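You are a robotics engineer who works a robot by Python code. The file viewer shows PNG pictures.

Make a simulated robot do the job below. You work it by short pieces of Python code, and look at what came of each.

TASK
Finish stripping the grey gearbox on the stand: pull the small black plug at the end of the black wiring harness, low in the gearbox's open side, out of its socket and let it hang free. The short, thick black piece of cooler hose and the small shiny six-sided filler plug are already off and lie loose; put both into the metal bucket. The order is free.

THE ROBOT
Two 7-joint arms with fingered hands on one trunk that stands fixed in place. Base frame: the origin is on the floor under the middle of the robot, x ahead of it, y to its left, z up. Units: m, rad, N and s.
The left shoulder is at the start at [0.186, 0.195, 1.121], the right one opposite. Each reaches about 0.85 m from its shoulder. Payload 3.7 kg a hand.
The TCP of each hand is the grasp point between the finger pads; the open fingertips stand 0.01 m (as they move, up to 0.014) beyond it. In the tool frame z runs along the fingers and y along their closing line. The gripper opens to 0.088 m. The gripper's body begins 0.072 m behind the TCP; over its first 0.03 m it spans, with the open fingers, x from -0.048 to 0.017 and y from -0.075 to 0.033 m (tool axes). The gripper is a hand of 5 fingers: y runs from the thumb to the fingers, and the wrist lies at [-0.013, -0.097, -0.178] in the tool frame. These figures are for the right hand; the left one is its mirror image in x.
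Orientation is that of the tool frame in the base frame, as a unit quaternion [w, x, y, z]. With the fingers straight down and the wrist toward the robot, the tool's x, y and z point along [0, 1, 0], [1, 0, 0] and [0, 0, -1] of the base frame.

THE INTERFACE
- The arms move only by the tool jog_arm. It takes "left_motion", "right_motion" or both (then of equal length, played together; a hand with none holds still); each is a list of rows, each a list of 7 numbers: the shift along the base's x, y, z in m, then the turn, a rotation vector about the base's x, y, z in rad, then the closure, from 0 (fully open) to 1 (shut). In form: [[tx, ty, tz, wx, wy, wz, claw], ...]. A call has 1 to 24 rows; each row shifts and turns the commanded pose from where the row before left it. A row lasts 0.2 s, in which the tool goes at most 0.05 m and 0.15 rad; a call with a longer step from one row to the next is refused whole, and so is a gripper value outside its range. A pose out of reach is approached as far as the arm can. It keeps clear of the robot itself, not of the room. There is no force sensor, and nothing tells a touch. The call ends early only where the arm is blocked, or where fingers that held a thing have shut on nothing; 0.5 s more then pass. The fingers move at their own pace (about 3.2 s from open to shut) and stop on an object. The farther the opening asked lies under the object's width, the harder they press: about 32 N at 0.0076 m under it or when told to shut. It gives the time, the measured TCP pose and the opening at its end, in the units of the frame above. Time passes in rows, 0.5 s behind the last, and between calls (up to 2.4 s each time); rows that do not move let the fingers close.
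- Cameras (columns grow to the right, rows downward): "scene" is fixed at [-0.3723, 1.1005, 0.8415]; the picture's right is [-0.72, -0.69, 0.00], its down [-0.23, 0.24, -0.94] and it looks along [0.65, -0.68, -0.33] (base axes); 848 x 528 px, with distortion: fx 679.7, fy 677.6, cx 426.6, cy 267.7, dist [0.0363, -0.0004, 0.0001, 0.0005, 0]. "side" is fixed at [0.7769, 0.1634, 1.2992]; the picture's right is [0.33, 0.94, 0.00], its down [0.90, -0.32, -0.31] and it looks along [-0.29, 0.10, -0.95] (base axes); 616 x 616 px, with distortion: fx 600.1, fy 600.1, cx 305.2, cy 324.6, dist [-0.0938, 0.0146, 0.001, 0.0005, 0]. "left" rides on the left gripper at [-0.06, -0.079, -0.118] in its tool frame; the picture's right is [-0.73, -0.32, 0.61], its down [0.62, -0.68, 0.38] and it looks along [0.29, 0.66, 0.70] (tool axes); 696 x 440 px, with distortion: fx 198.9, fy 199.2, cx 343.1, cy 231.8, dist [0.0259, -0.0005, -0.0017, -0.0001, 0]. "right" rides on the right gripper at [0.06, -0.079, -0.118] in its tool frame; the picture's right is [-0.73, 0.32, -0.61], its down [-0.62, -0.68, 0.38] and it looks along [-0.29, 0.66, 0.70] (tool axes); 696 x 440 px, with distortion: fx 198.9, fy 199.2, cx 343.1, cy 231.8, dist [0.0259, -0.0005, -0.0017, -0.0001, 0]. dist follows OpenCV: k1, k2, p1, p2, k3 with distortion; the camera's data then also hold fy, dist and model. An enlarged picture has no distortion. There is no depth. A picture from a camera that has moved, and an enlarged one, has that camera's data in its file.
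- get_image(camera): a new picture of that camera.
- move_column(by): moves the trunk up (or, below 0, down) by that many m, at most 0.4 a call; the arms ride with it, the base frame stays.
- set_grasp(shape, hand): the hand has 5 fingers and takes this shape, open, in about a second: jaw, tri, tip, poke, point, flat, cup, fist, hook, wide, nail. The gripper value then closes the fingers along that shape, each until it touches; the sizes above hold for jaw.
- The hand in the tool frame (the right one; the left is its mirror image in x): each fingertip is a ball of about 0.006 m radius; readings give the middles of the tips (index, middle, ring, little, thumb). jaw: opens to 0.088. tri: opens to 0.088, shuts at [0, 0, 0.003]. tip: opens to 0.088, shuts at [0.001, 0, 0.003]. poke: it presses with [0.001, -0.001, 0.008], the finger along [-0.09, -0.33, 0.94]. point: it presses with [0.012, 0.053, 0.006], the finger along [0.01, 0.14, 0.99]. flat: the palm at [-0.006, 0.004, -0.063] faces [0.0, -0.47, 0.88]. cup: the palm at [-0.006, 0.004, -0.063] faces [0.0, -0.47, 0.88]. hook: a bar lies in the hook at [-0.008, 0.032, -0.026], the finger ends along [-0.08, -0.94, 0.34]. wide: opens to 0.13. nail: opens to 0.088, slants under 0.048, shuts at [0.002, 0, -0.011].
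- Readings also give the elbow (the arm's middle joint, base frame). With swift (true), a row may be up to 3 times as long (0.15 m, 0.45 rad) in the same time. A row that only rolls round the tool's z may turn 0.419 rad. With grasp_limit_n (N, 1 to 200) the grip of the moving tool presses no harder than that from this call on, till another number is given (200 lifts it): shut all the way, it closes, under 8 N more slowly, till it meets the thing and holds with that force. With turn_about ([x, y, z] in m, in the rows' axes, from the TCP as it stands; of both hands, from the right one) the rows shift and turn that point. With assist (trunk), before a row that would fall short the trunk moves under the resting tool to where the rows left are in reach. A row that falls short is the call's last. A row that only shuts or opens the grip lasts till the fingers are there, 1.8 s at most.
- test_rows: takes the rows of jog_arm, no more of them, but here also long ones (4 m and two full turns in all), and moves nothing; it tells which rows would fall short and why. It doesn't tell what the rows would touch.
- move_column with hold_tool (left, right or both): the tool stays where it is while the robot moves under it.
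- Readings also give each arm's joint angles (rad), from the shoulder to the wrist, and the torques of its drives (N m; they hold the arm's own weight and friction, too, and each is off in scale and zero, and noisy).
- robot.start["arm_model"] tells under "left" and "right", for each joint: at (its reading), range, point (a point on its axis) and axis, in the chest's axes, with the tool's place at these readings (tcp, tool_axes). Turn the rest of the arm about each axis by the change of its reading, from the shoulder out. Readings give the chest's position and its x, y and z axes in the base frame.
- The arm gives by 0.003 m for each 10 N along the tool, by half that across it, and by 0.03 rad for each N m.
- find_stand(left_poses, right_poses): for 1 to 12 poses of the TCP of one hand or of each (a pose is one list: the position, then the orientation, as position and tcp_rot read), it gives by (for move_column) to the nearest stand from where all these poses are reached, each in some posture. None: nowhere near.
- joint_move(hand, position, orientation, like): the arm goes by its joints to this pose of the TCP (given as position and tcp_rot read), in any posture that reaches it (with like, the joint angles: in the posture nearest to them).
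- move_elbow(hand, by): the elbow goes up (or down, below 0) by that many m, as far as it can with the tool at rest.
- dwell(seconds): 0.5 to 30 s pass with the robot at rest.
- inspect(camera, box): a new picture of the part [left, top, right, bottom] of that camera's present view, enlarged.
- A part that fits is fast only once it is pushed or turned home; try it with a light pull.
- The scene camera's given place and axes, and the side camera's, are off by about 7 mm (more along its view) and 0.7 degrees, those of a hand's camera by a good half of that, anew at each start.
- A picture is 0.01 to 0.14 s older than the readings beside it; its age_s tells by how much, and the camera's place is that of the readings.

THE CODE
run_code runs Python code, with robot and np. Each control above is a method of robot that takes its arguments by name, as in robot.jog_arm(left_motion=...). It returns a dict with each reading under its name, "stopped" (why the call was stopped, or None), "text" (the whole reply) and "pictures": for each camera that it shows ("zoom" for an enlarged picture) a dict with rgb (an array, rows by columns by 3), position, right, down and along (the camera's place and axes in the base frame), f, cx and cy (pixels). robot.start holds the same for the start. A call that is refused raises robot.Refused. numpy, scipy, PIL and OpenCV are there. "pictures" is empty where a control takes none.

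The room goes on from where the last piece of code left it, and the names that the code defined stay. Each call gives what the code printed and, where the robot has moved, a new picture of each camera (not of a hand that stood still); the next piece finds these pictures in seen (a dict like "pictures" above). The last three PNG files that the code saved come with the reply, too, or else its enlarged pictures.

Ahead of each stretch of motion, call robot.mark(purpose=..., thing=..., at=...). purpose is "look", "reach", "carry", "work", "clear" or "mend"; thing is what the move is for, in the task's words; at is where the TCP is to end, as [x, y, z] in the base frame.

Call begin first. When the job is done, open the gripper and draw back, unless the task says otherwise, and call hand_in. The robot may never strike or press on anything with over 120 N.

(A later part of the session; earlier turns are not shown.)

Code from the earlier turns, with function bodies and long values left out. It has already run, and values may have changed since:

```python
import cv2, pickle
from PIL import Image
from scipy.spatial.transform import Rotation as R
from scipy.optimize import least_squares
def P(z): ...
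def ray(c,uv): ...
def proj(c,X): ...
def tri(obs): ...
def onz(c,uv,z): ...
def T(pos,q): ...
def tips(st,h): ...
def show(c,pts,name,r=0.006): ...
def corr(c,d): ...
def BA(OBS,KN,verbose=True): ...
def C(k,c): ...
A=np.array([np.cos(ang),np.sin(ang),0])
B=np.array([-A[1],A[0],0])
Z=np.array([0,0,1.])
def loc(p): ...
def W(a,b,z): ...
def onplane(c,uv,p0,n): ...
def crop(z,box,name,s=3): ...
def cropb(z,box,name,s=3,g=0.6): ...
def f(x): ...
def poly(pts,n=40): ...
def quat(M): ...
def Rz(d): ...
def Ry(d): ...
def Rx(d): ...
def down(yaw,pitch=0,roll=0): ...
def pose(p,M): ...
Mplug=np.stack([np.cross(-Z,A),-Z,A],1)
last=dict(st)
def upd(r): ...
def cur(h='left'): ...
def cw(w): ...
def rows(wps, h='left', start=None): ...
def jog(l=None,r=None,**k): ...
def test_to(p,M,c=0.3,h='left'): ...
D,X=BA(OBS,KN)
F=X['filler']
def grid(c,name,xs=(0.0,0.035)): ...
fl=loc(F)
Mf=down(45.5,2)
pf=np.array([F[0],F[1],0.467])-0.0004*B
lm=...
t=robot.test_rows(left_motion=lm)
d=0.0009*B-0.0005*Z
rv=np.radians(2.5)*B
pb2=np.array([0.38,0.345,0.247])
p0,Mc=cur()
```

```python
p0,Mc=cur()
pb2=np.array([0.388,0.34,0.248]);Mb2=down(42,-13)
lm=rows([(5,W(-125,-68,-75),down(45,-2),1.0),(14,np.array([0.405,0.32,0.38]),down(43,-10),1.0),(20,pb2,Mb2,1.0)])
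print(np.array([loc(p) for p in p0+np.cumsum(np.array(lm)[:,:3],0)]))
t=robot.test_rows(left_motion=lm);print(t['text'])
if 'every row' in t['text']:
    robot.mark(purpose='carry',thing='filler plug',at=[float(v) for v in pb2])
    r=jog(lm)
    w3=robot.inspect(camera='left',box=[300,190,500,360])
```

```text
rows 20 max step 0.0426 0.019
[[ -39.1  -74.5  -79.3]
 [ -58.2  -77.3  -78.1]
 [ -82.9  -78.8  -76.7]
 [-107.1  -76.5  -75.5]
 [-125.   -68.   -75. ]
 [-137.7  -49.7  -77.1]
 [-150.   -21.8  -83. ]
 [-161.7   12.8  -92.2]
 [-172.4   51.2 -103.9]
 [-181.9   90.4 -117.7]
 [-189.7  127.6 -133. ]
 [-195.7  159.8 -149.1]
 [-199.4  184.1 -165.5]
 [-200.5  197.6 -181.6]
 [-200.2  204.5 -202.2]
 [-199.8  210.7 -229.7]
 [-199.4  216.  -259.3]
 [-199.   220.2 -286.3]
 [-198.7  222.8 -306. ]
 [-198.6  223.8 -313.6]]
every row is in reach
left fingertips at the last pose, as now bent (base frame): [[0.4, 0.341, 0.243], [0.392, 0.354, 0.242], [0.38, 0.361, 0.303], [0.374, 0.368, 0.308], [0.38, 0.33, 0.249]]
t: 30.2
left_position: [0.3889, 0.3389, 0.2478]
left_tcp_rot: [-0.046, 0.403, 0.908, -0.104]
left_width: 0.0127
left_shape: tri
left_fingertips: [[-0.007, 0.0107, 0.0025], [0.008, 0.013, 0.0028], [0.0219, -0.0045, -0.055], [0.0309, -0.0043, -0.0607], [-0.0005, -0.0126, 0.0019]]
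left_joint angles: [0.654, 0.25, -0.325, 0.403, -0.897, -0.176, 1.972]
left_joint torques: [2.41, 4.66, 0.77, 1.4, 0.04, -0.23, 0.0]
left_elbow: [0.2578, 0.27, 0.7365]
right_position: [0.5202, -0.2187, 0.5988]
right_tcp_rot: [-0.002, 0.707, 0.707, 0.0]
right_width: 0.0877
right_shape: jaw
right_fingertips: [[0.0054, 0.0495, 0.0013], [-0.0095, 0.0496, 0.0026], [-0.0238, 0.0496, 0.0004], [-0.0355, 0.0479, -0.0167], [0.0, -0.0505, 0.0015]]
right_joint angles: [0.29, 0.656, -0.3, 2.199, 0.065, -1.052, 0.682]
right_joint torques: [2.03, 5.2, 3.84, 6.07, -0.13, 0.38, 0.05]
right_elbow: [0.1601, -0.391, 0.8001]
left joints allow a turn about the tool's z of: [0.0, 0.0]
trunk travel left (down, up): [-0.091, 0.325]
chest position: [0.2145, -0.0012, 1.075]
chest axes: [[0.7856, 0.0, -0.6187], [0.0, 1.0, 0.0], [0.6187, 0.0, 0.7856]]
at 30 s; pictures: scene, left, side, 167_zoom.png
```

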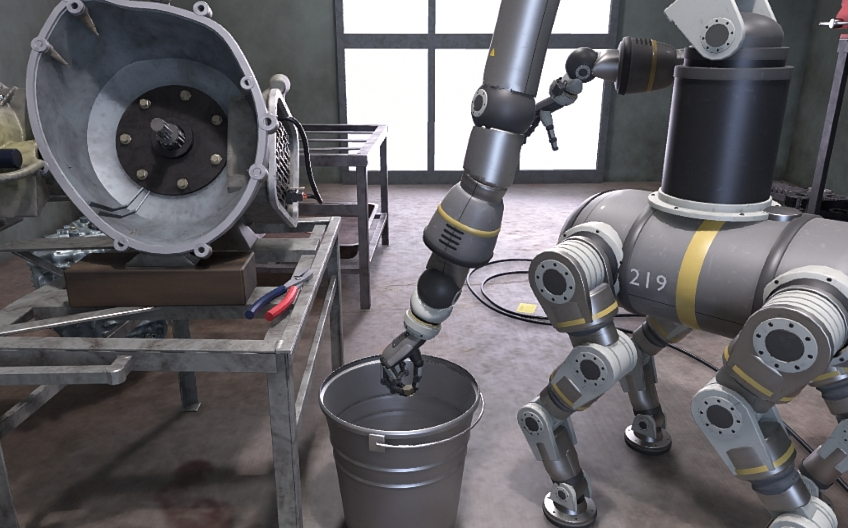

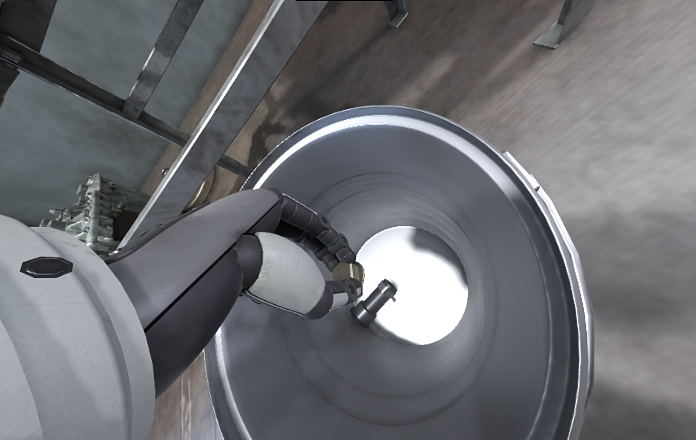

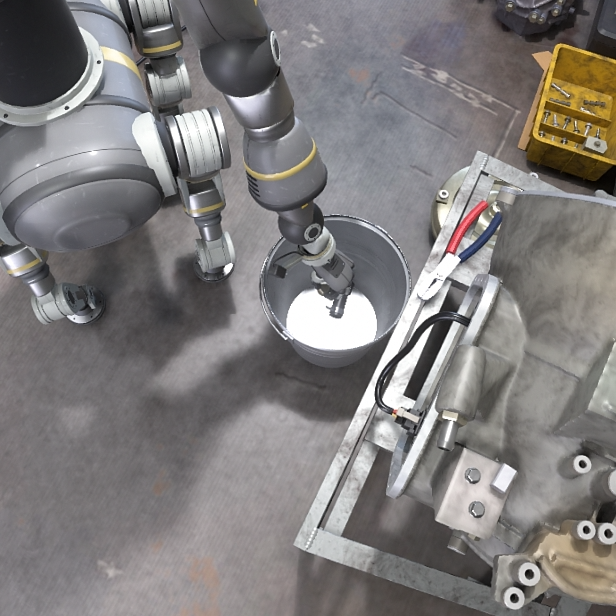

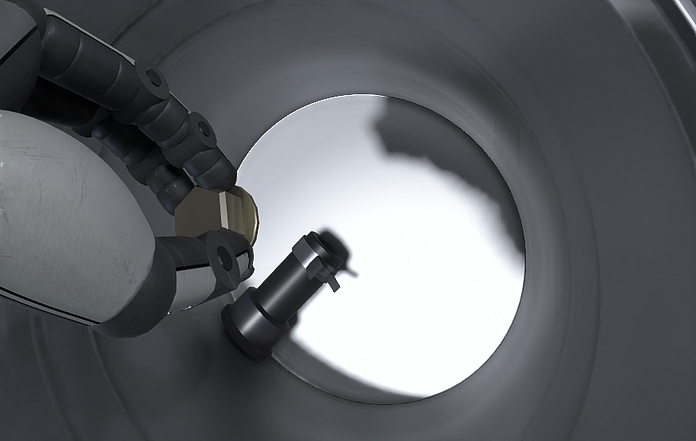

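```python
robot.mark(purpose='clear',thing='filler plug',at=[float(v) for v in pb2])
r=jog([[0,0,0,0,0,0,cw(0.044)]])
w3=robot.inspect(camera='left',box=[300,190,500,360])
```

```text
t: 32.1
left_position: [0.3878, 0.3399, 0.2489]
left_tcp_rot: [-0.046, 0.403, 0.908, -0.104]
left_width: 0.0438
left_shape: tri
left_fingertips: [[-0.0073, 0.0269, 0.0028], [0.0086, 0.0278, 0.0035], [0.0216, -0.0061, -0.0474], [0.0308, -0.0059, -0.0528], [0.0001, -0.0291, 0.0031]]
left_joint angles: [0.654, 0.251, -0.326, 0.403, -0.894, -0.178, 1.967]
left_joint torques: [2.42, 4.43, 0.66, 1.36, -0.06, -0.13, 0.01]
left_elbow: [0.2578, 0.27, 0.7365]
right_position: [0.5203, -0.2187, 0.5987]
right_tcp_rot: [-0.002, 0.707, 0.707, 0.0]
right_width: 0.0877
right_shape: jaw
right_fingertips: [[0.0054, 0.0495, 0.0013], [-0.0095, 0.0496, 0.0026], [-0.0238, 0.0496, 0.0004], [-0.0355, 0.0479, -0.0167], [0.0, -0.0505, 0.0015]]
right_joint angles: [0.29, 0.656, -0.3, 2.199, 0.065, -1.052, 0.682]
right_joint torques: [2.35, 5.68, 3.64, 6.01, -0.17, 0.36, 0.06]
right_elbow: [0.1601, -0.391, 0.8001]
left joints allow a turn about the tool's z of: [0.0, 0.0]
trunk travel left (down, up): [-0.091, 0.325]
chest position: [0.2147, -0.0012, 1.0749]
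chest axes: [[0.7855, 0.0, -0.6189], [0.0, 1.0, 0.0], [0.6189, 0.0, 0.7855]]
at 32 s; pictures: scene, left, side, 170_zoom.png
```

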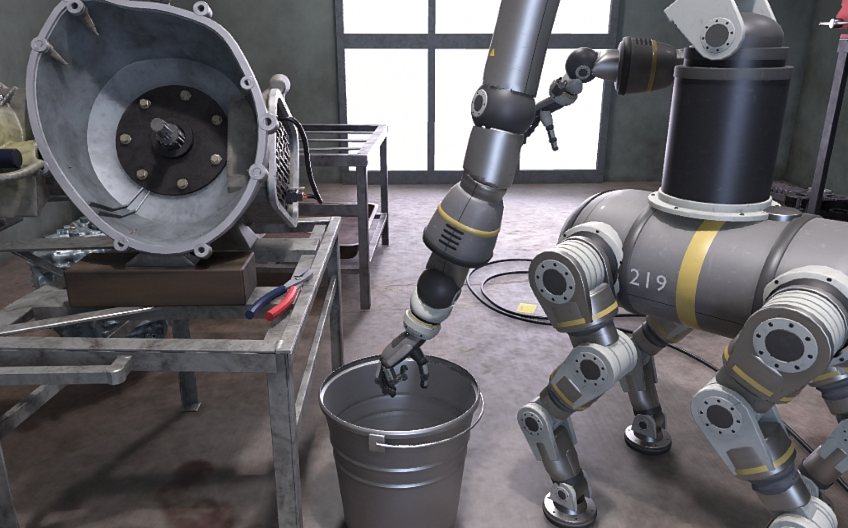

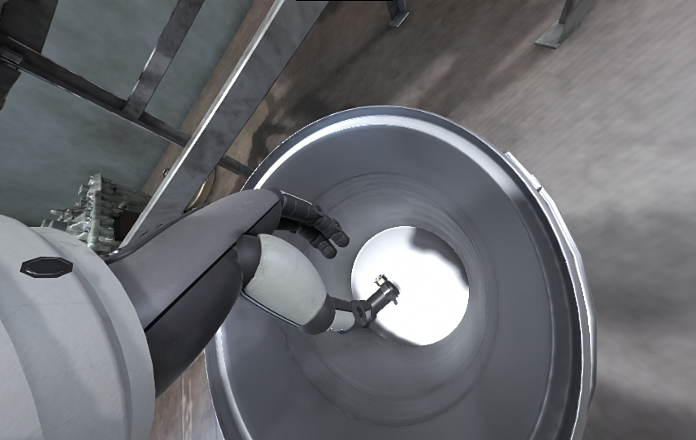

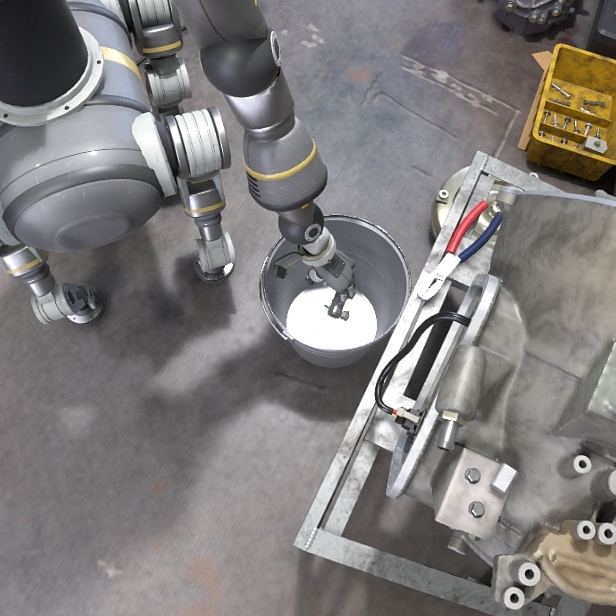

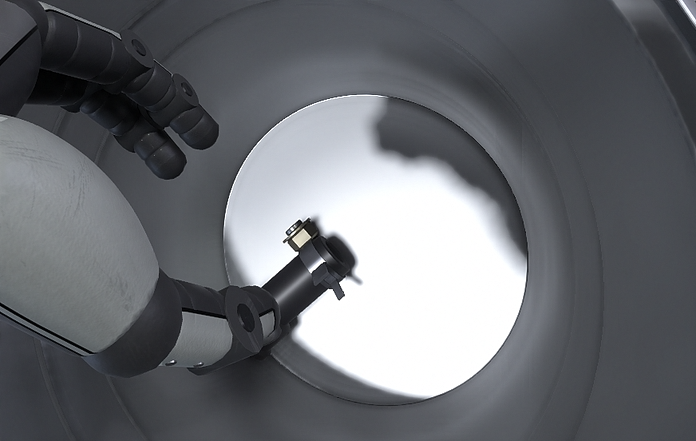

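```python
AM=robot.start['arm_model']['left']
def fk(q,full=False):
    Rm=np.eye(3);t=np.zeros(3);pts=[]
    for i in range(7):
        ax=np.array(AM['axis'][i]);pt=np.array(AM['point'][i]);pts.append(Rm@pt+t)
        Ri=R.from_rotvec(ax/np.linalg.norm(ax)*(q[i]-AM['at'][i])).as_matrix()
        t=t+Rm@(pt-Ri@pt);Rm=Rm@Ri
    Cc=np.array(last['chest axes']).T;c0=np.array(last['chest position'])
    p=c0+Cc@(Rm@np.array(AM['tcp'])+t);M=Cc@Rm@np.array(AM['tool_axes']).T
    return (p,M,c0+np.array(pts)@Cc.T) if full else (p,M)
q0=np.array(last['left_joint angles']);print(fk(q0),cur())
lo,hi=np.array(AM['range']).T
def ik(p,M,qi,w=0.01):
    def f(q):
        pp,MM=fk(q);return np.r_[(pp-p)*5,R.from_matrix(MM@M.T).as_rotvec(),w*(q-qi)]
    s=least_squares(f,np.clip(qi,lo+1e-3,hi-1e-3),bounds=(lo,hi));return s.x,np.linalg.norm(s.fun[:6])
p0,Mc=cur()
rv=R.from_matrix(Mplug@Mc.T).as_rotvec();an=np.linalg.norm(rv);print(rv/an,an)
for sgn,a_ in((1,an),(-1,2*np.pi-an)):
    q=q0.copy();print('dir',sgn)
    for s,p in [(0.05,[0.40,0.33,0.33]),(0.2,[0.42,0.32,0.40]),(0.4,W(-180,140,-110)),(0.6,W(-160,80,-70)),(0.8,W(-130,30,-35)),(1,W(-80,0,-14)),(1,W(3,0,-14))]:
        M=R.from_rotvec(sgn*rv/an*a_*s).as_matrix()@Mc
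        q,e=ik(np.array(p),M,q);pts=fk(q,True)[2];print(s,q,round(e,3),'elbow',pts[3],'wrist',loc(pts[5]),'cam',loc(p+M@[-0.06,-0.079,-0.118]))
```

```text
(array([0.3871, 0.3388, 0.2485]), array([[-0.6692,  0.7238, -0.1685],
       [ 0.7431,  0.6526, -0.1484],
       [ 0.0026, -0.2245, -0.9745]])) (array([0.3878, 0.3399, 0.2489]), array([[-0.6709,  0.7224, -0.1674],
       [ 0.7416,  0.6535, -0.1518],
       [-0.0003, -0.226 , -0.9741]]))
[ 0.4527  0.4268 -0.7829] 3.1092371534166436
dir 1
0.05 [ 0.4221  0.5456 -0.5785  1.2066 -0.2023 -0.6873  1.4773] 0.0 elbow [0.1836 0.3525 0.7722] wrist [-250.1  210.7  -35.7] cam [-257.5  144.7 -104.7]
0.2 [ 0.487   0.6676 -0.7194  1.5229 -0.1123 -1.0928  1.0855] 0.0 elbow [0.2035 0.3843 0.7893] wrist [-249.8  153.4   29.4] cam [-275.9  116.3  -55. ]
0.4 [ 0.6975  0.6254 -0.9289  1.5915 -0.1366 -1.4338  0.5701] 0.0 elbow [0.2569 0.3691 0.7793] wrist [-267.3   71.3   59.9] cam [-298.9   83.5  -29.8]
0.6 [ 0.914   0.534  -1.1475  1.5283 -0.1737 -1.6101  0.0545] 0.0 elbow [0.3157 0.3397 0.7742] wrist [-285.3    2.8   69.8] cam [-298.8   59.5   -6.2]
0.8 [ 1.0863  0.5115 -1.3537  1.4958 -0.179  -1.6426 -0.4532] 0.0 elbow [0.3602 0.3312 0.7869] wrist [-289.8  -25.7   77. ] cam [-268.5   53.9   28.3]
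1 [ 1.2397  0.5936 -1.5414  1.509  -0.1539 -1.5138 -0.9528] 0.0 elbow [0.3896 0.3551 0.817 ] wrist [-257.9  -12.5   82.9] cam [-198.   60.   65.]
1 [ 1.3136  0.6295 -1.5091  1.341  -0.0935 -1.3041 -1.0111] 0.0 elbow [0.4045 0.3655 0.8348] wrist [-174.9  -12.5   82.9] cam [-115.   60.   65.]
dir -1
0.05 [ 0.3649  0.5425 -0.51    1.1972 -0.2357 -0.5551  1.7675] 0.0 elbow [0.1682 0.353  0.7754] wrist [-253.   235.6  -38.4] cam [-242.8  157.7  -93.3]
0.2 [ 0.1431  0.5221 -0.2435  1.5186 -0.18   -0.5642  1.9958] 0.0 elbow [0.1094 0.3535 0.7951] wrist [-261.   246.7   18.9] cam [-220.9  165.4  -12.1]
0.4 [ 0.0674  0.2248  0.0275  1.6625 -0.2045 -0.4875  2.2412] 0.0 elbow [0.072  0.2687 0.778 ] wrist [-286.1  222.    42.3] cam [-210.3  163.6   39.3]
0.6 [ 0.1751 -0.19    0.2517  1.697  -0.2853 -0.3951  2.4477] 0.0 elbow [0.1009 0.1382 0.7595] wrist [-305.   153.5   51.6] cam [-210.6  140.3   62.5]
0.8 [ 0.3388 -0.4014  0.3463  1.6834 -0.5205 -0.3795  3.002 ] 0.065 elbow [0.157  0.0731 0.7597] wrist [-294.1   81.1   69.8] cam [-214.3  104.3   70.6]
1 [ 0.5351 -0.4014  0.5106  1.5501 -0.0438 -0.2617  3.002 ] 0.344 elbow [0.2152 0.0772 0.7497] wrist [-239.1   68.4   61.7] cam [-198.   60.   65.]
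1 [ 0.8448 -0.4014  0.7677  1.362  -0.2372 -0.2906  3.002 ] 0.223 elbow [0.3071 0.0829 0.7568] wrist [-160.7   38.7   69.7] cam [-115.   60.   65.]
at 32 s; pictures: none, as the robot has not moved
```

```python
p0,Mc=cur()
c_=cw(0.044)
lm=rows([(7,np.array([0.42,0.32,0.39]),Mc,c_),(17,W(-140,35,-45),Mc,c_),(24,W(-55,0,-13),Mc,c_)])
wt=np.ones(24);wt[[0,-1]]=0.3;wt[[1,-2]]=0.6;wt[[2,-3]]=0.85;wt/=wt.sum()
for row,w in zip(lm,wt): row[3:6]=[float(v) for v in rv*w]
print(wt.max()*an)
t=robot.test_rows(left_motion=lm);print(t['text'])
if 'every row' in t['text']:
    robot.mark(purpose='reach',thing='small black plug of the wiring harness',at=[float(v) for v in W(3,0,-14)])
    r=jog(lm)
    st3=dict(last)
    u1=robot.inspect(camera='left',box=[310,220,470,370])
    u2=robot.inspect(camera='scene',box=[275,160,365,230])
    u3=robot.inspect(camera='side',box=[335,365,435,455])
    pts=np.array([X[k] for k in ('padRF','padRN','levN','levF')])
    def show2(c,name,pts=pts):
        im=np.ascontiguousarray((255*(c['rgb']/255.)**0.75).astype(np.uint8))
        for Xs,rr,col in ((pts,0.0004,(0,255,0)),(tips(last,'left')[[0,1,4]],0.006,(255,0,0))):
            for Xi in Xs:
                uv=proj(c,Xi)[0];d=(Xi-c['position'])@c['along']
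                cv2.circle(im,(int(round(uv[0])),int(round(uv[1]))),max(2,int(c['f']*rr/d)),col,1)
        Image.fromarray(im).save(name)
    show2(C('left',P(u1)),'a.png');show2(C('scene',P(u2)),'b.png');show2(C('side',P(u3)),'c.png')
    print(loc(cur()[0]),loc(tips(last,'left')))
```

```text
rows 24 max step 0.0278 0.0
0.1446156815542625
every row is in reach
left fingertips at the last pose, as now bent (base frame): [[0.645, 0.289, 0.521], [0.656, 0.278, 0.521], [0.629, 0.233, 0.554], [0.632, 0.222, 0.554], [0.65, 0.283, 0.578]]
t: 37.4
left_position: [0.6489, 0.2817, 0.5489]
left_tcp_rot: [0.654, -0.649, 0.277, -0.273]
left_width: 0.0442
left_shape: tri
left_fingertips: [[-0.0073, 0.0269, 0.0028], [0.0086, 0.0278, 0.0035], [0.0216, -0.0065, -0.0468], [0.0299, -0.0053, -0.052], [0.0001, -0.0291, 0.0031]]
left_joint angles: [1.171, 0.6, -1.386, 1.471, -0.211, -1.449, -1.061]
left_joint torques: [10.79, 3.46, 4.16, 3.73, -0.63, -0.42, -0.03]
left_elbow: [0.3751, 0.3606, 0.811]
right_position: [0.5203, -0.2187, 0.5987]
right_tcp_rot: [-0.002, 0.707, 0.707, 0.0]
right_width: 0.0877
right_shape: jaw
right_fingertips: [[0.0054, 0.0495, 0.0013], [-0.0095, 0.0496, 0.0026], [-0.0238, 0.0496, 0.0004], [-0.0355, 0.0479, -0.0167], [0.0, -0.0505, 0.0015]]
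right_joint angles: [0.29, 0.656, -0.3, 2.199, 0.065, -1.052, 0.682]
right_joint torques: [2.31, 5.73, 3.55, 5.87, -0.14, 0.36, 0.03]
right_elbow: [0.1601, -0.391, 0.8001]
left joints allow a turn about the tool's z of: [1.396, -2.618]
trunk travel left (down, up): [-0.091, 0.325]
chest position: [0.2148, -0.0012, 1.0748]
chest axes: [[0.7853, 0.0, -0.6192], [0.0, 1.0, 0.0], [0.6192, 0.0, 0.7853]]
[-53.5  -0.7 -12.7] [[ -50.5    6.8  -39.5]
 [ -49.9   -9.1  -40.5]
 [-100.4  -22.1   -6.5]
 [-105.6  -30.4   -7.8]
 [ -50.5   -1.1   16.5]]
at 37 s; pictures: scene, left, side, a.png, b.png, c.png
```

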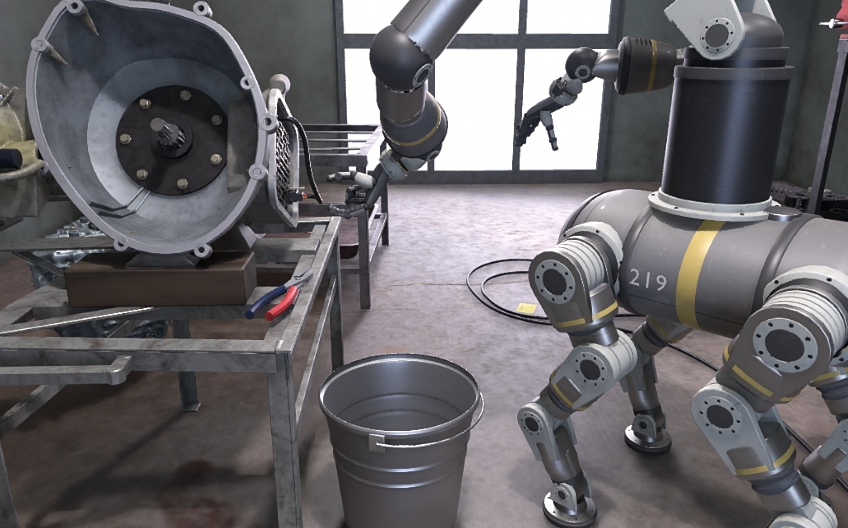

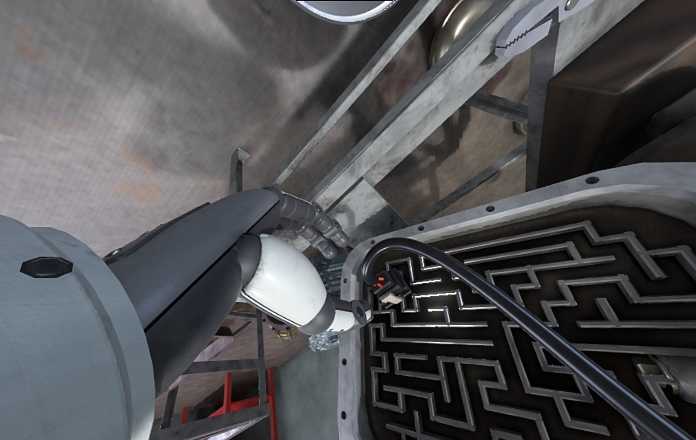

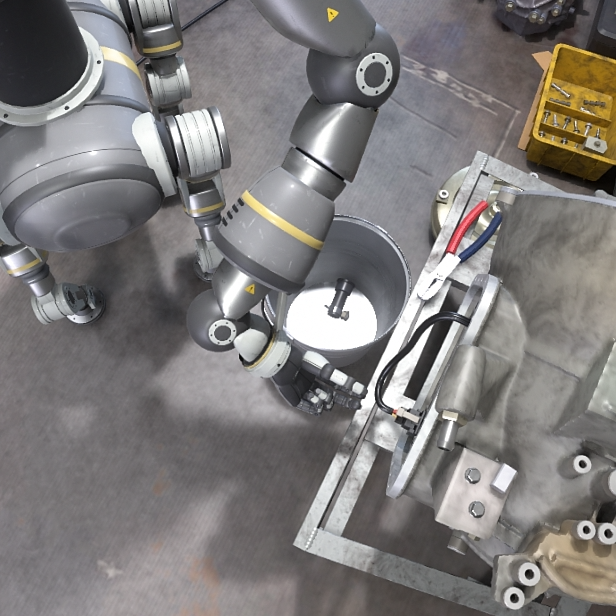

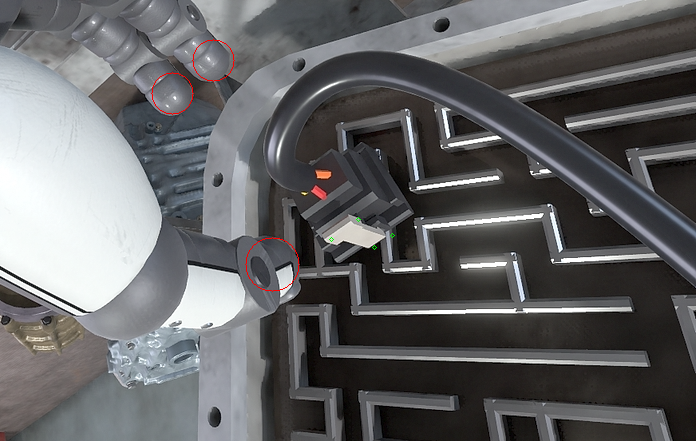

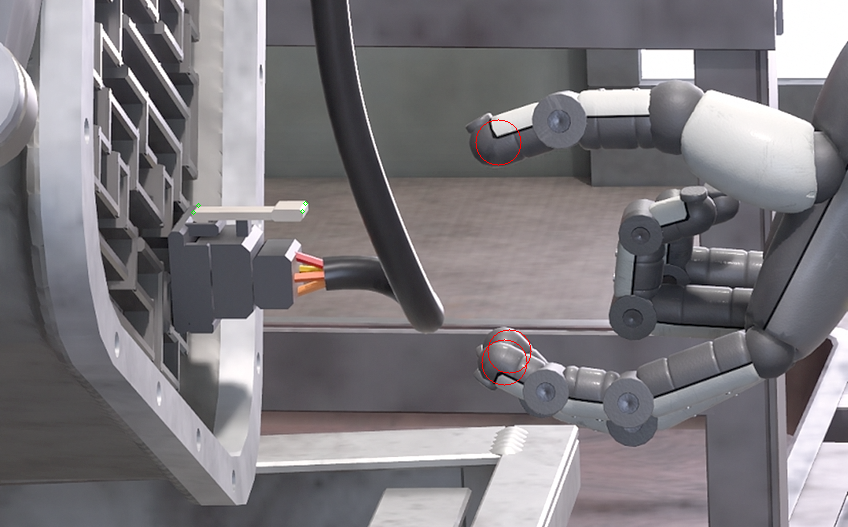

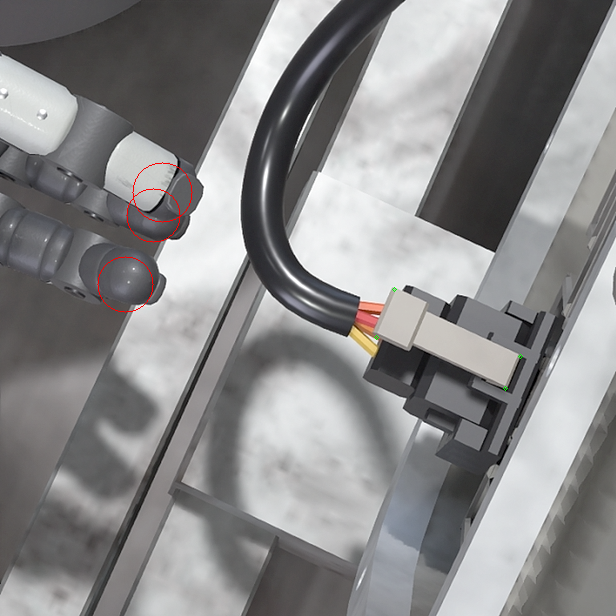

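```python
Mg=R.from_rotvec(-np.radians(3)*B).as_matrix()@Mplug
pg=W(2.3,0,-14)
lm=rows([(5,pg,Mg,c_),(6,pg,Mg,cw(0.036))])
r=jog(lm)
def look():
    global u1,u2,u3
    u1=robot.inspect(camera='left',box=[290,215,410,335])
    u2=robot.inspect(camera='scene',box=[278,172,338,218])
    u3=robot.inspect(camera='side',box=[365,385,435,445])
    for u,k,n in ((u1,'left','a.png'),(u2,'scene','b.png'),(u3,'side','c.png')):
        Image.fromarray((255*(P(u)['rgb']/255.)**0.75).astype(np.uint8)).save(n)
    print(loc(cur()[0]),loc(tips(last,'left')))
look()
```

```text
rows 6 max step 0.0165 0.014
t: 39.7
left_position: [0.6891, 0.3198, 0.5473]
left_tcp_rot: [0.67, -0.636, 0.264, -0.278]
left_width: 0.0354
left_shape: tri
left_fingertips: [[-0.0071, 0.0234, 0.0027], [0.0075, 0.0233, 0.0035], [0.0217, -0.0061, -0.0474], [0.0299, -0.0053, -0.052], [0.0002, -0.0241, 0.0023]]
left_joint angles: [1.215, 0.597, -1.367, 1.318, -0.223, -1.323, -1.061]
left_joint torques: [11.35, 4.15, 4.45, 2.87, -0.55, -0.33, -0.01]
left_elbow: [0.3873, 0.3605, 0.8159]
right_position: [0.5203, -0.2187, 0.5987]
right_tcp_rot: [-0.002, 0.707, 0.707, 0.0]
right_width: 0.0877
right_shape: jaw
right_fingertips: [[0.0054, 0.0495, 0.0013], [-0.0095, 0.0496, 0.0026], [-0.0238, 0.0496, 0.0004], [-0.0355, 0.0479, -0.0167], [0.0, -0.0505, 0.0015]]
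right_joint angles: [0.29, 0.656, -0.3, 2.199, 0.065, -1.052, 0.682]
right_joint torques: [2.25, 5.71, 3.6, 6.02, -0.18, 0.36, 0.03]
right_elbow: [0.1601, -0.391, 0.8001]
left joints allow a turn about the tool's z of: [1.047, -2.269]
trunk travel left (down, up): [-0.091, 0.325]
chest position: [0.2147, -0.0012, 1.0748]
chest axes: [[0.7853, 0.0, -0.6191], [0.0, 1.0, 0.0], [0.6191, 0.0, 0.7853]]
[  1.9  -1.7 -14.3] [[  5.8   5.4 -37.5]
 [  6.7  -9.2 -37.3]
 [-45.6 -23.8 -10.6]
 [-50.1 -32.  -11.7]
 [  3.   -1.9   9.9]]
at 40 s; pictures: scene, left, side, a.png, b.png, c.png
```

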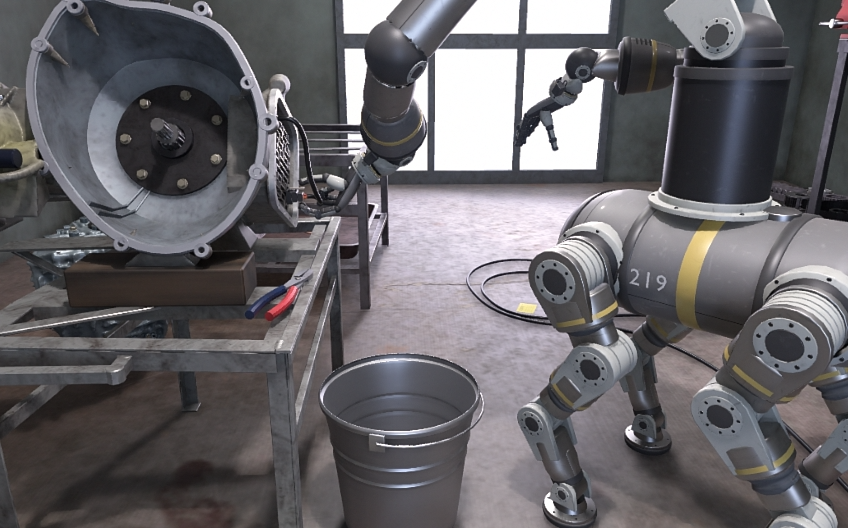

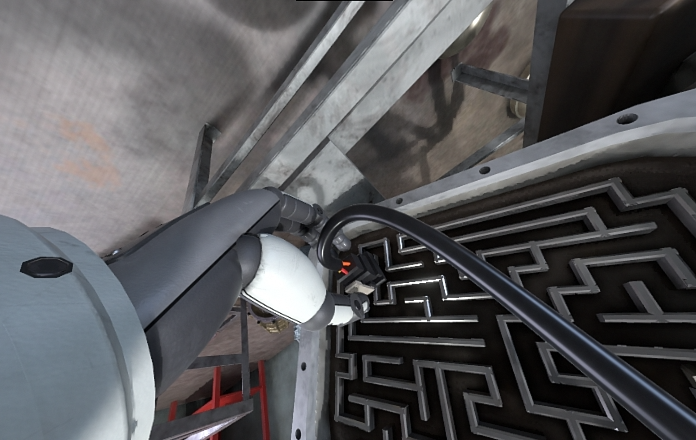

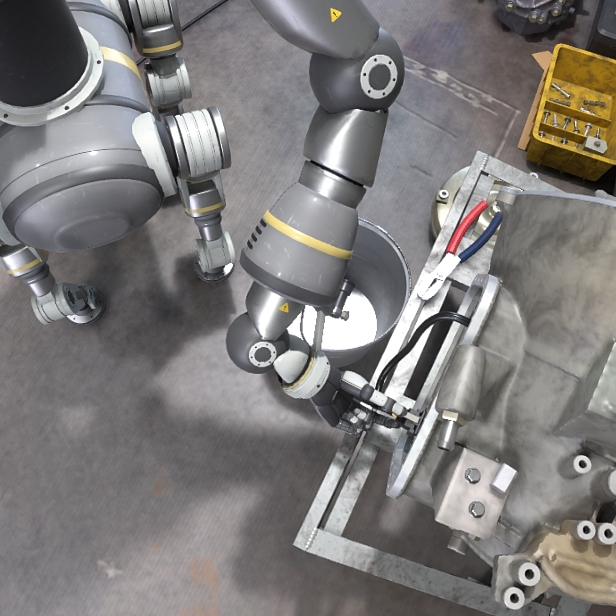

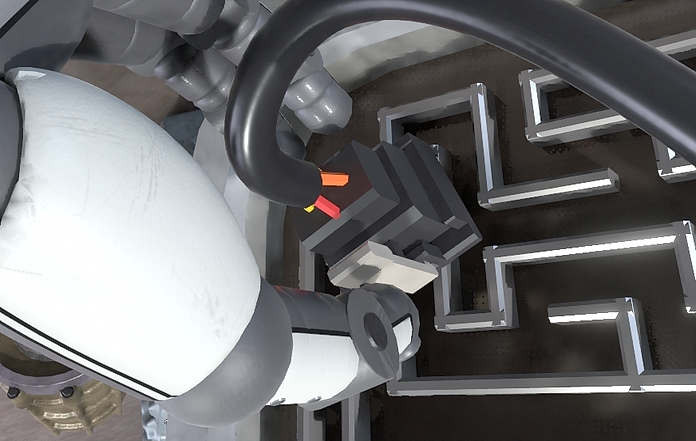

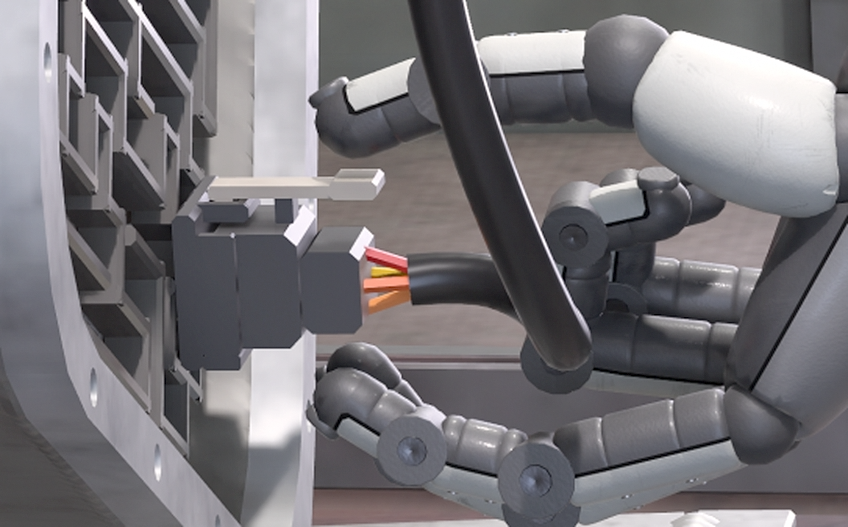

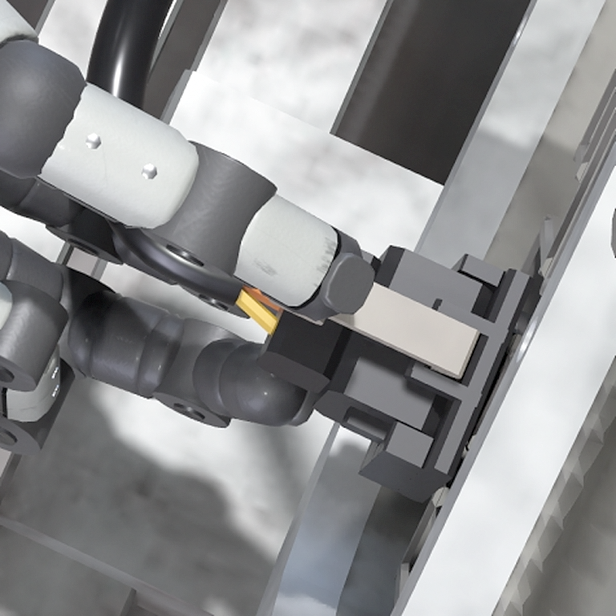

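```python
robot.mark(purpose='work',thing='small black plug of the wiring harness (press its latch)',at=[float(v) for v in W(3,0,-14)])
d=0.0011*A+0.0015*B
r=jog([[float(v) for v in d]+[0,0,0,cw(0.031)],[0,0,0,0,0,0,1.0]],grasp_limit_n=22)
look()
```

```text
t: 41.6
left_position: [0.6868, 0.3224, 0.5475]
left_tcp_rot: [0.669, -0.636, 0.265, -0.279]
left_width: 0.019
left_shape: tri
left_fingertips: [[-0.0084, 0.0143, 0.0024], [0.0081, 0.0151, 0.0032], [0.0213, -0.0066, -0.05], [0.0297, -0.0059, -0.0546], [0.0003, -0.0136, 0.0005]]
left_joint angles: [1.213, 0.6, -1.365, 1.319, -0.223, -1.319, -1.059]
left_joint torques: [11.9, 3.88, 4.62, 2.74, -0.85, -0.46, -0.01]
left_elbow: [0.387, 0.357, 0.8171]
right_position: [0.5204, -0.2187, 0.5986]
right_tcp_rot: [-0.002, 0.707, 0.707, 0.0]
right_width: 0.0877
right_shape: jaw
right_fingertips: [[0.0054, 0.0495, 0.0013], [-0.0095, 0.0496, 0.0026], [-0.0238, 0.0496, 0.0004], [-0.0355, 0.0479, -0.0167], [0.0, -0.0505, 0.0015]]
right_joint angles: [0.29, 0.656, -0.3, 2.199, 0.065, -1.052, 0.682]
right_joint torques: [2.21, 5.69, 3.79, 5.93, -0.18, 0.34, 0.06]
right_elbow: [0.1601, -0.391, 0.8001]
left joints allow a turn about the tool's z of: [1.222, -2.269]
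trunk travel left (down, up): [-0.091, 0.325]
chest position: [0.2168, -0.0, 1.0745]
chest axes: [[0.7851, 0.0, -0.6194], [0.0, 1.0, -0.0001], [0.6194, 0.0, 0.7851]]
[  2.1   1.7 -14.1] [[  5.2  10.1 -28.2]
 [  6.1  -6.4 -29. ]
 [-48.1 -19.8 -10. ]
 [-52.6 -28.2 -10.9]
 [  1.9   1.4  -0.4]]
at 42 s; pictures: scene, left, side, a.png, b.png, c.png
```

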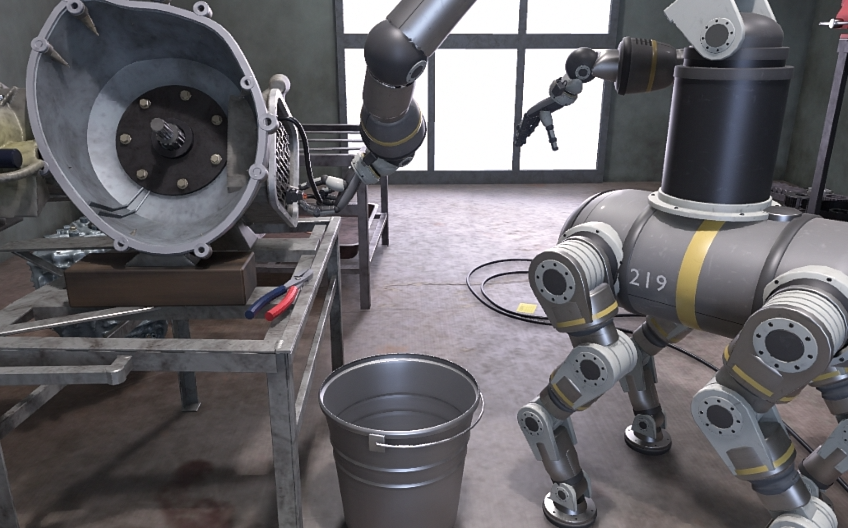

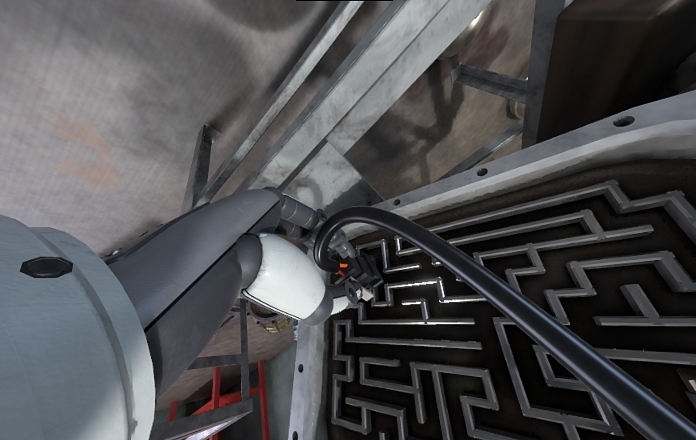

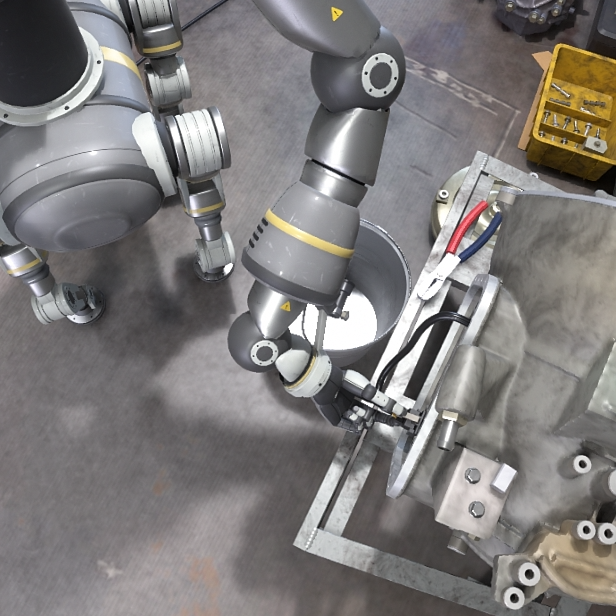

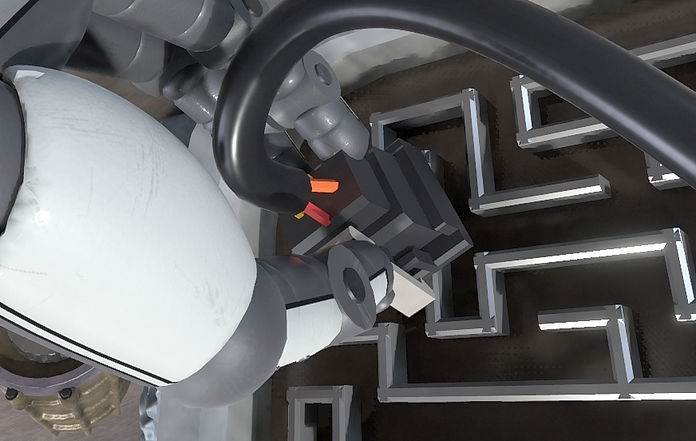

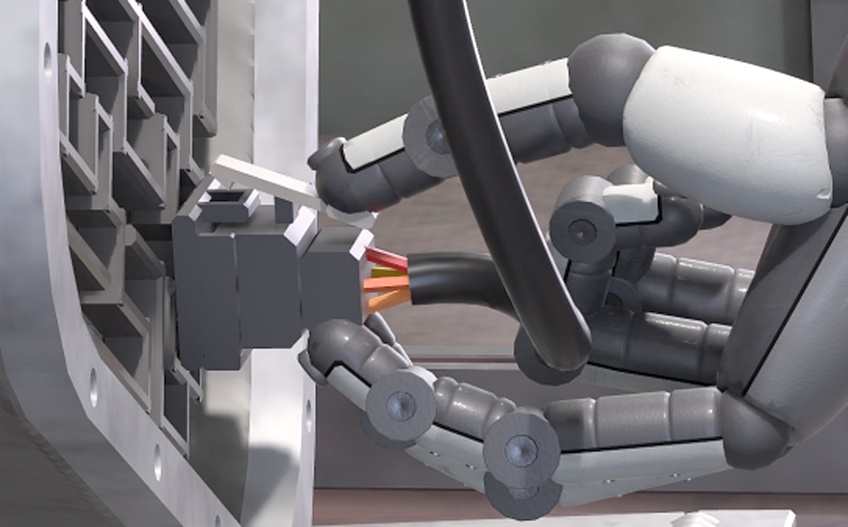

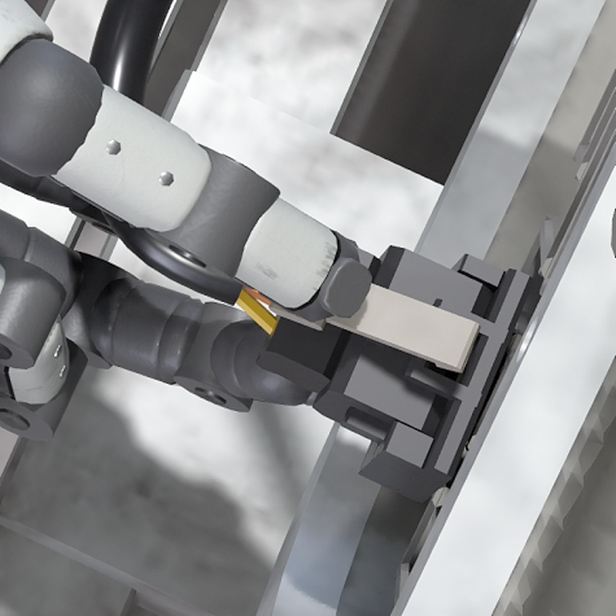

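```python
robot.mark(purpose='work',thing='small black plug of the wiring harness (pull it out)',at=[float(v) for v in W(-22,1,-14)])
r=jog([[float(v) for v in -s*A]+[0,0,0,1.0] for s in (0.002,0.003,0.004,0.004,0.004,0.004,0.003)])
look()
```

```text
t: 43.5
left_position: [0.6698, 0.3075, 0.5472]
left_tcp_rot: [0.668, -0.636, 0.266, -0.279]
left_width: 0.0174
left_shape: tri
left_fingertips: [[-0.0066, 0.0137, 0.0035], [0.0088, 0.013, 0.0017], [0.0209, -0.0033, -0.0547], [0.0312, -0.0034, -0.0592], [-0.001, -0.0143, 0.0023]]
left_joint angles: [1.187, 0.599, -1.37, 1.379, -0.243, -1.379, -1.049]
left_joint torques: [11.36, 3.59, 4.31, 3.05, -0.6, -0.31, 0.02]
left_elbow: [0.3787, 0.3588, 0.8108]
right_position: [0.5203, -0.2187, 0.5987]
right_tcp_rot: [-0.002, 0.707, 0.707, 0.0]
right_width: 0.0877
right_shape: jaw
right_fingertips: [[0.0054, 0.0495, 0.0013], [-0.0095, 0.0496, 0.0026], [-0.0238, 0.0496, 0.0004], [-0.0355, 0.0479, -0.0167], [0.0, -0.0505, 0.0015]]
right_joint angles: [0.29, 0.656, -0.3, 2.199, 0.065, -1.052, 0.682]
right_joint torques: [2.19, 5.68, 3.67, 5.84, -0.18, 0.37, 0.08]
right_elbow: [0.1601, -0.391, 0.8001]
left joints allow a turn about the tool's z of: [1.222, -2.269]
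trunk travel left (down, up): [-0.091, 0.325]
chest position: [0.2166, -0.0, 1.0746]
chest axes: [[0.7852, 0.0, -0.6192], [0.0, 1.0, 0.0], [0.6192, 0.0, 0.7852]]
[-20.5   3.  -14.4] [[-16.3   9.6 -27.9]
 [-18.1  -5.8 -27.3]
 [-75.2 -18.  -13.7]
 [-79.7 -28.3 -13.9]
 [-18.9   4.    0. ]]
at 43 s; pictures: scene, left, side, a.png, b.png, c.png
```

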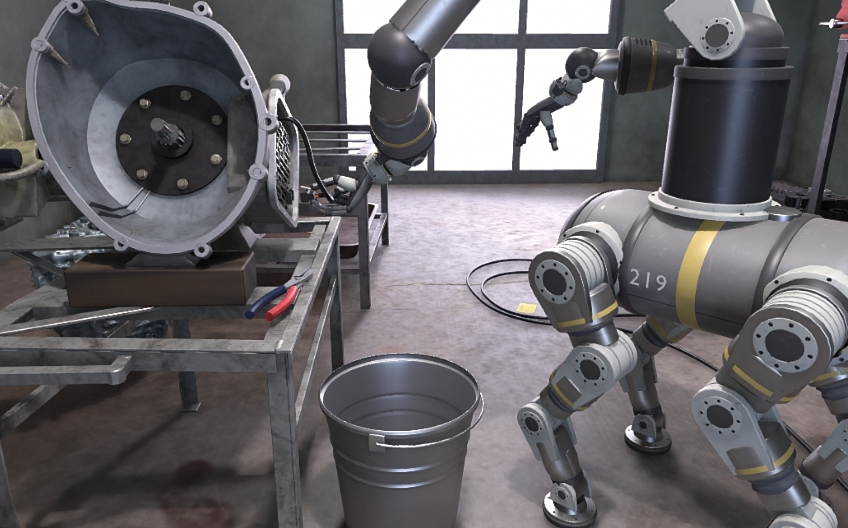

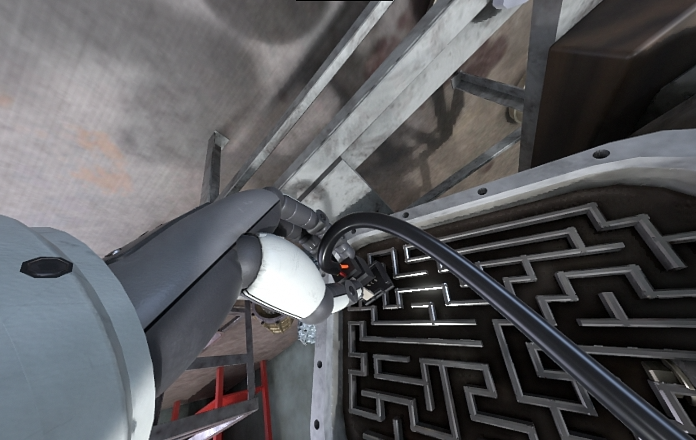

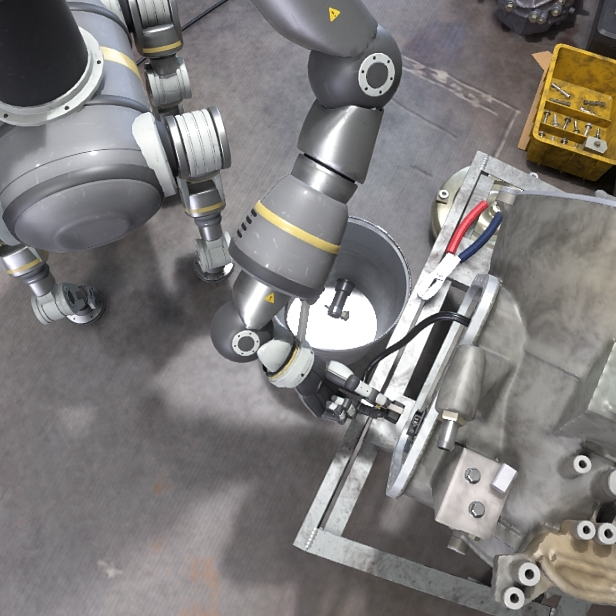

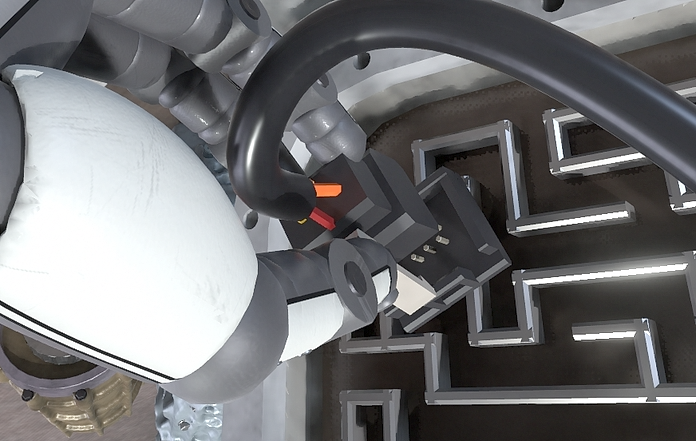

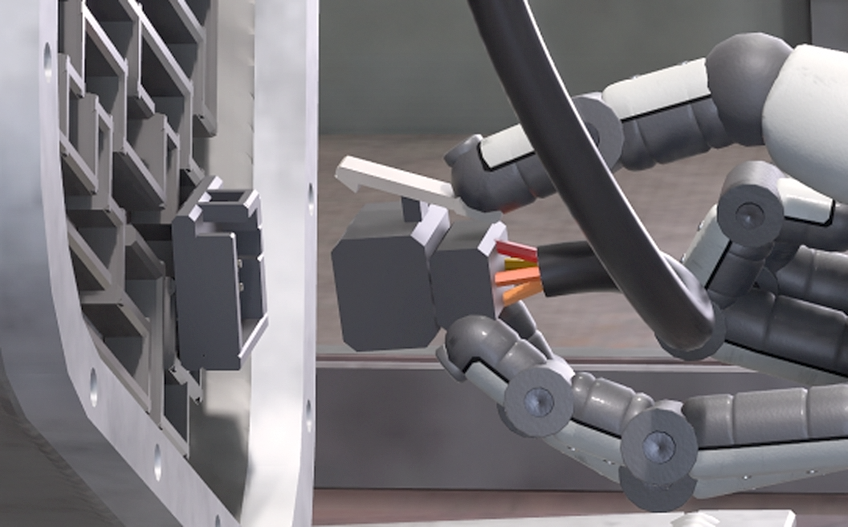

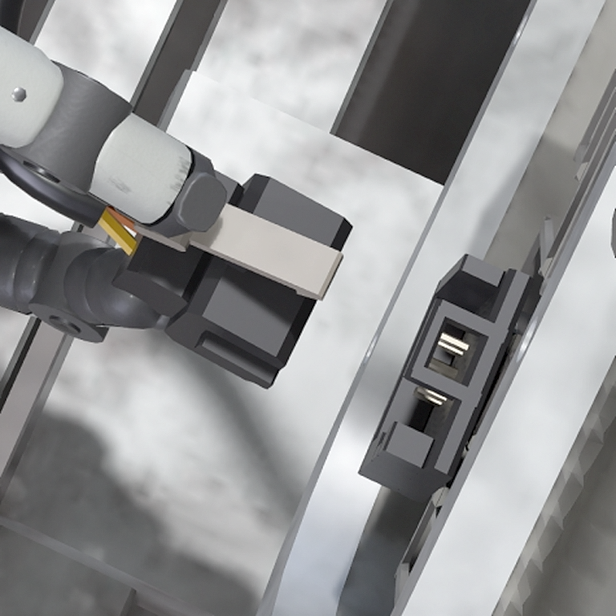

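```python
pr=W(-32,26,-27)
robot.mark(purpose='carry',thing='small black plug of the wiring harness',at=[float(v) for v in pr])
p0,Mc=cur()
r=jog(rows([(4,pr,Mc,1.0)]))
robot.mark(purpose='clear',thing='small black plug of the wiring harness',at=[float(v) for v in W(-150,-20,-20)])
r=jog([[0,0,0,0,0,0,cw(0.055)]])
u1=robot.inspect(camera='left',box=[260,170,460,370])
u2=robot.inspect(camera='scene',box=[265,150,385,250])
u3=robot.inspect(camera='side',box=[330,345,440,445])
```

```text
rows 4 max step 0.0098 0.0
t: 44.5
left_position: [0.6454, 0.3139, 0.5362]
left_tcp_rot: [0.668, -0.636, 0.266, -0.279]
left_width: 0.0161
left_shape: tri
left_fingertips: [[-0.0074, 0.0124, 0.002], [0.0073, 0.0141, 0.0024], [0.0209, -0.0028, -0.0549], [0.0312, -0.0034, -0.0592], [0.0024, -0.0155, 0.002]]
left_joint angles: [1.14, 0.625, -1.381, 1.401, -0.276, -1.381, -1.005]
left_joint torques: [9.06, 3.7, 3.91, 3.02, -0.54, -0.43, 0.05]
left_elbow: [0.369, 0.3661, 0.8084]
right_position: [0.5203, -0.2187, 0.5987]
right_tcp_rot: [-0.002, 0.707, 0.707, 0.0]
right_width: 0.0877
right_shape: jaw
right_fingertips: [[0.0054, 0.0495, 0.0013], [-0.0095, 0.0496, 0.0026], [-0.0238, 0.0496, 0.0004], [-0.0355, 0.0479, -0.0167], [0.0, -0.0505, 0.0015]]
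right_joint angles: [0.29, 0.656, -0.3, 2.199, 0.065, -1.052, 0.682]
right_joint torques: [2.4, 5.58, 3.46, 5.81, -0.19, 0.37, 0.07]
right_elbow: [0.1601, -0.391, 0.8001]
left joints allow a turn about the tool's z of: [1.396, -2.269]
trunk travel left (down, up): [-0.091, 0.325]
chest position: [0.2166, -0.0, 1.0746]
chest axes: [[0.7853, 0.0, -0.6191], [0.0, 1.0, 0.0], [0.6191, 0.0, 0.7853]]
t: 46.3
left_position: [0.6451, 0.3135, 0.5359]
left_tcp_rot: [0.669, -0.636, 0.265, -0.279]
left_width: 0.0541
left_shape: tri
left_fingertips: [[-0.0059, 0.0332, 0.0028], [0.0067, 0.0343, 0.003], [0.0214, -0.0064, -0.0474], [0.0299, -0.0064, -0.0535], [0.0001, -0.0338, 0.002]]
left_joint angles: [1.14, 0.623, -1.381, 1.4, -0.278, -1.382, -1.005]
left_joint torques: [10.03, 4.33, 4.08, 3.19, -0.53, -0.36, 0.01]
left_elbow: [0.3691, 0.3645, 0.8088]
right_position: [0.5203, -0.2187, 0.5987]
right_tcp_rot: [-0.002, 0.707, 0.707, 0.0]
right_width: 0.0877
right_shape: jaw
right_fingertips: [[0.0054, 0.0495, 0.0013], [-0.0095, 0.0496, 0.0026], [-0.0238, 0.0496, 0.0004], [-0.0355, 0.0479, -0.0167], [0.0, -0.0505, 0.0015]]
right_joint angles: [0.29, 0.656, -0.3, 2.199, 0.065, -1.052, 0.682]
right_joint torques: [2.26, 5.73, 3.78, 5.9, -0.15, 0.35, 0.05]
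right_elbow: [0.1601, -0.391, 0.8001]
left joints allow a turn about the tool's z of: [1.396, -2.269]
trunk travel left (down, up): [-0.091, 0.325]
chest position: [0.2165, -0.0, 1.0746]
chest axes: [[0.7853, 0.0, -0.6191], [0.0, 1.0, 0.0], [0.6191, 0.0, 0.7853]]
at 46 s; pictures: scene, left, side, 195_zoom.png, 196_zoom.png, 197_zoom.png
```

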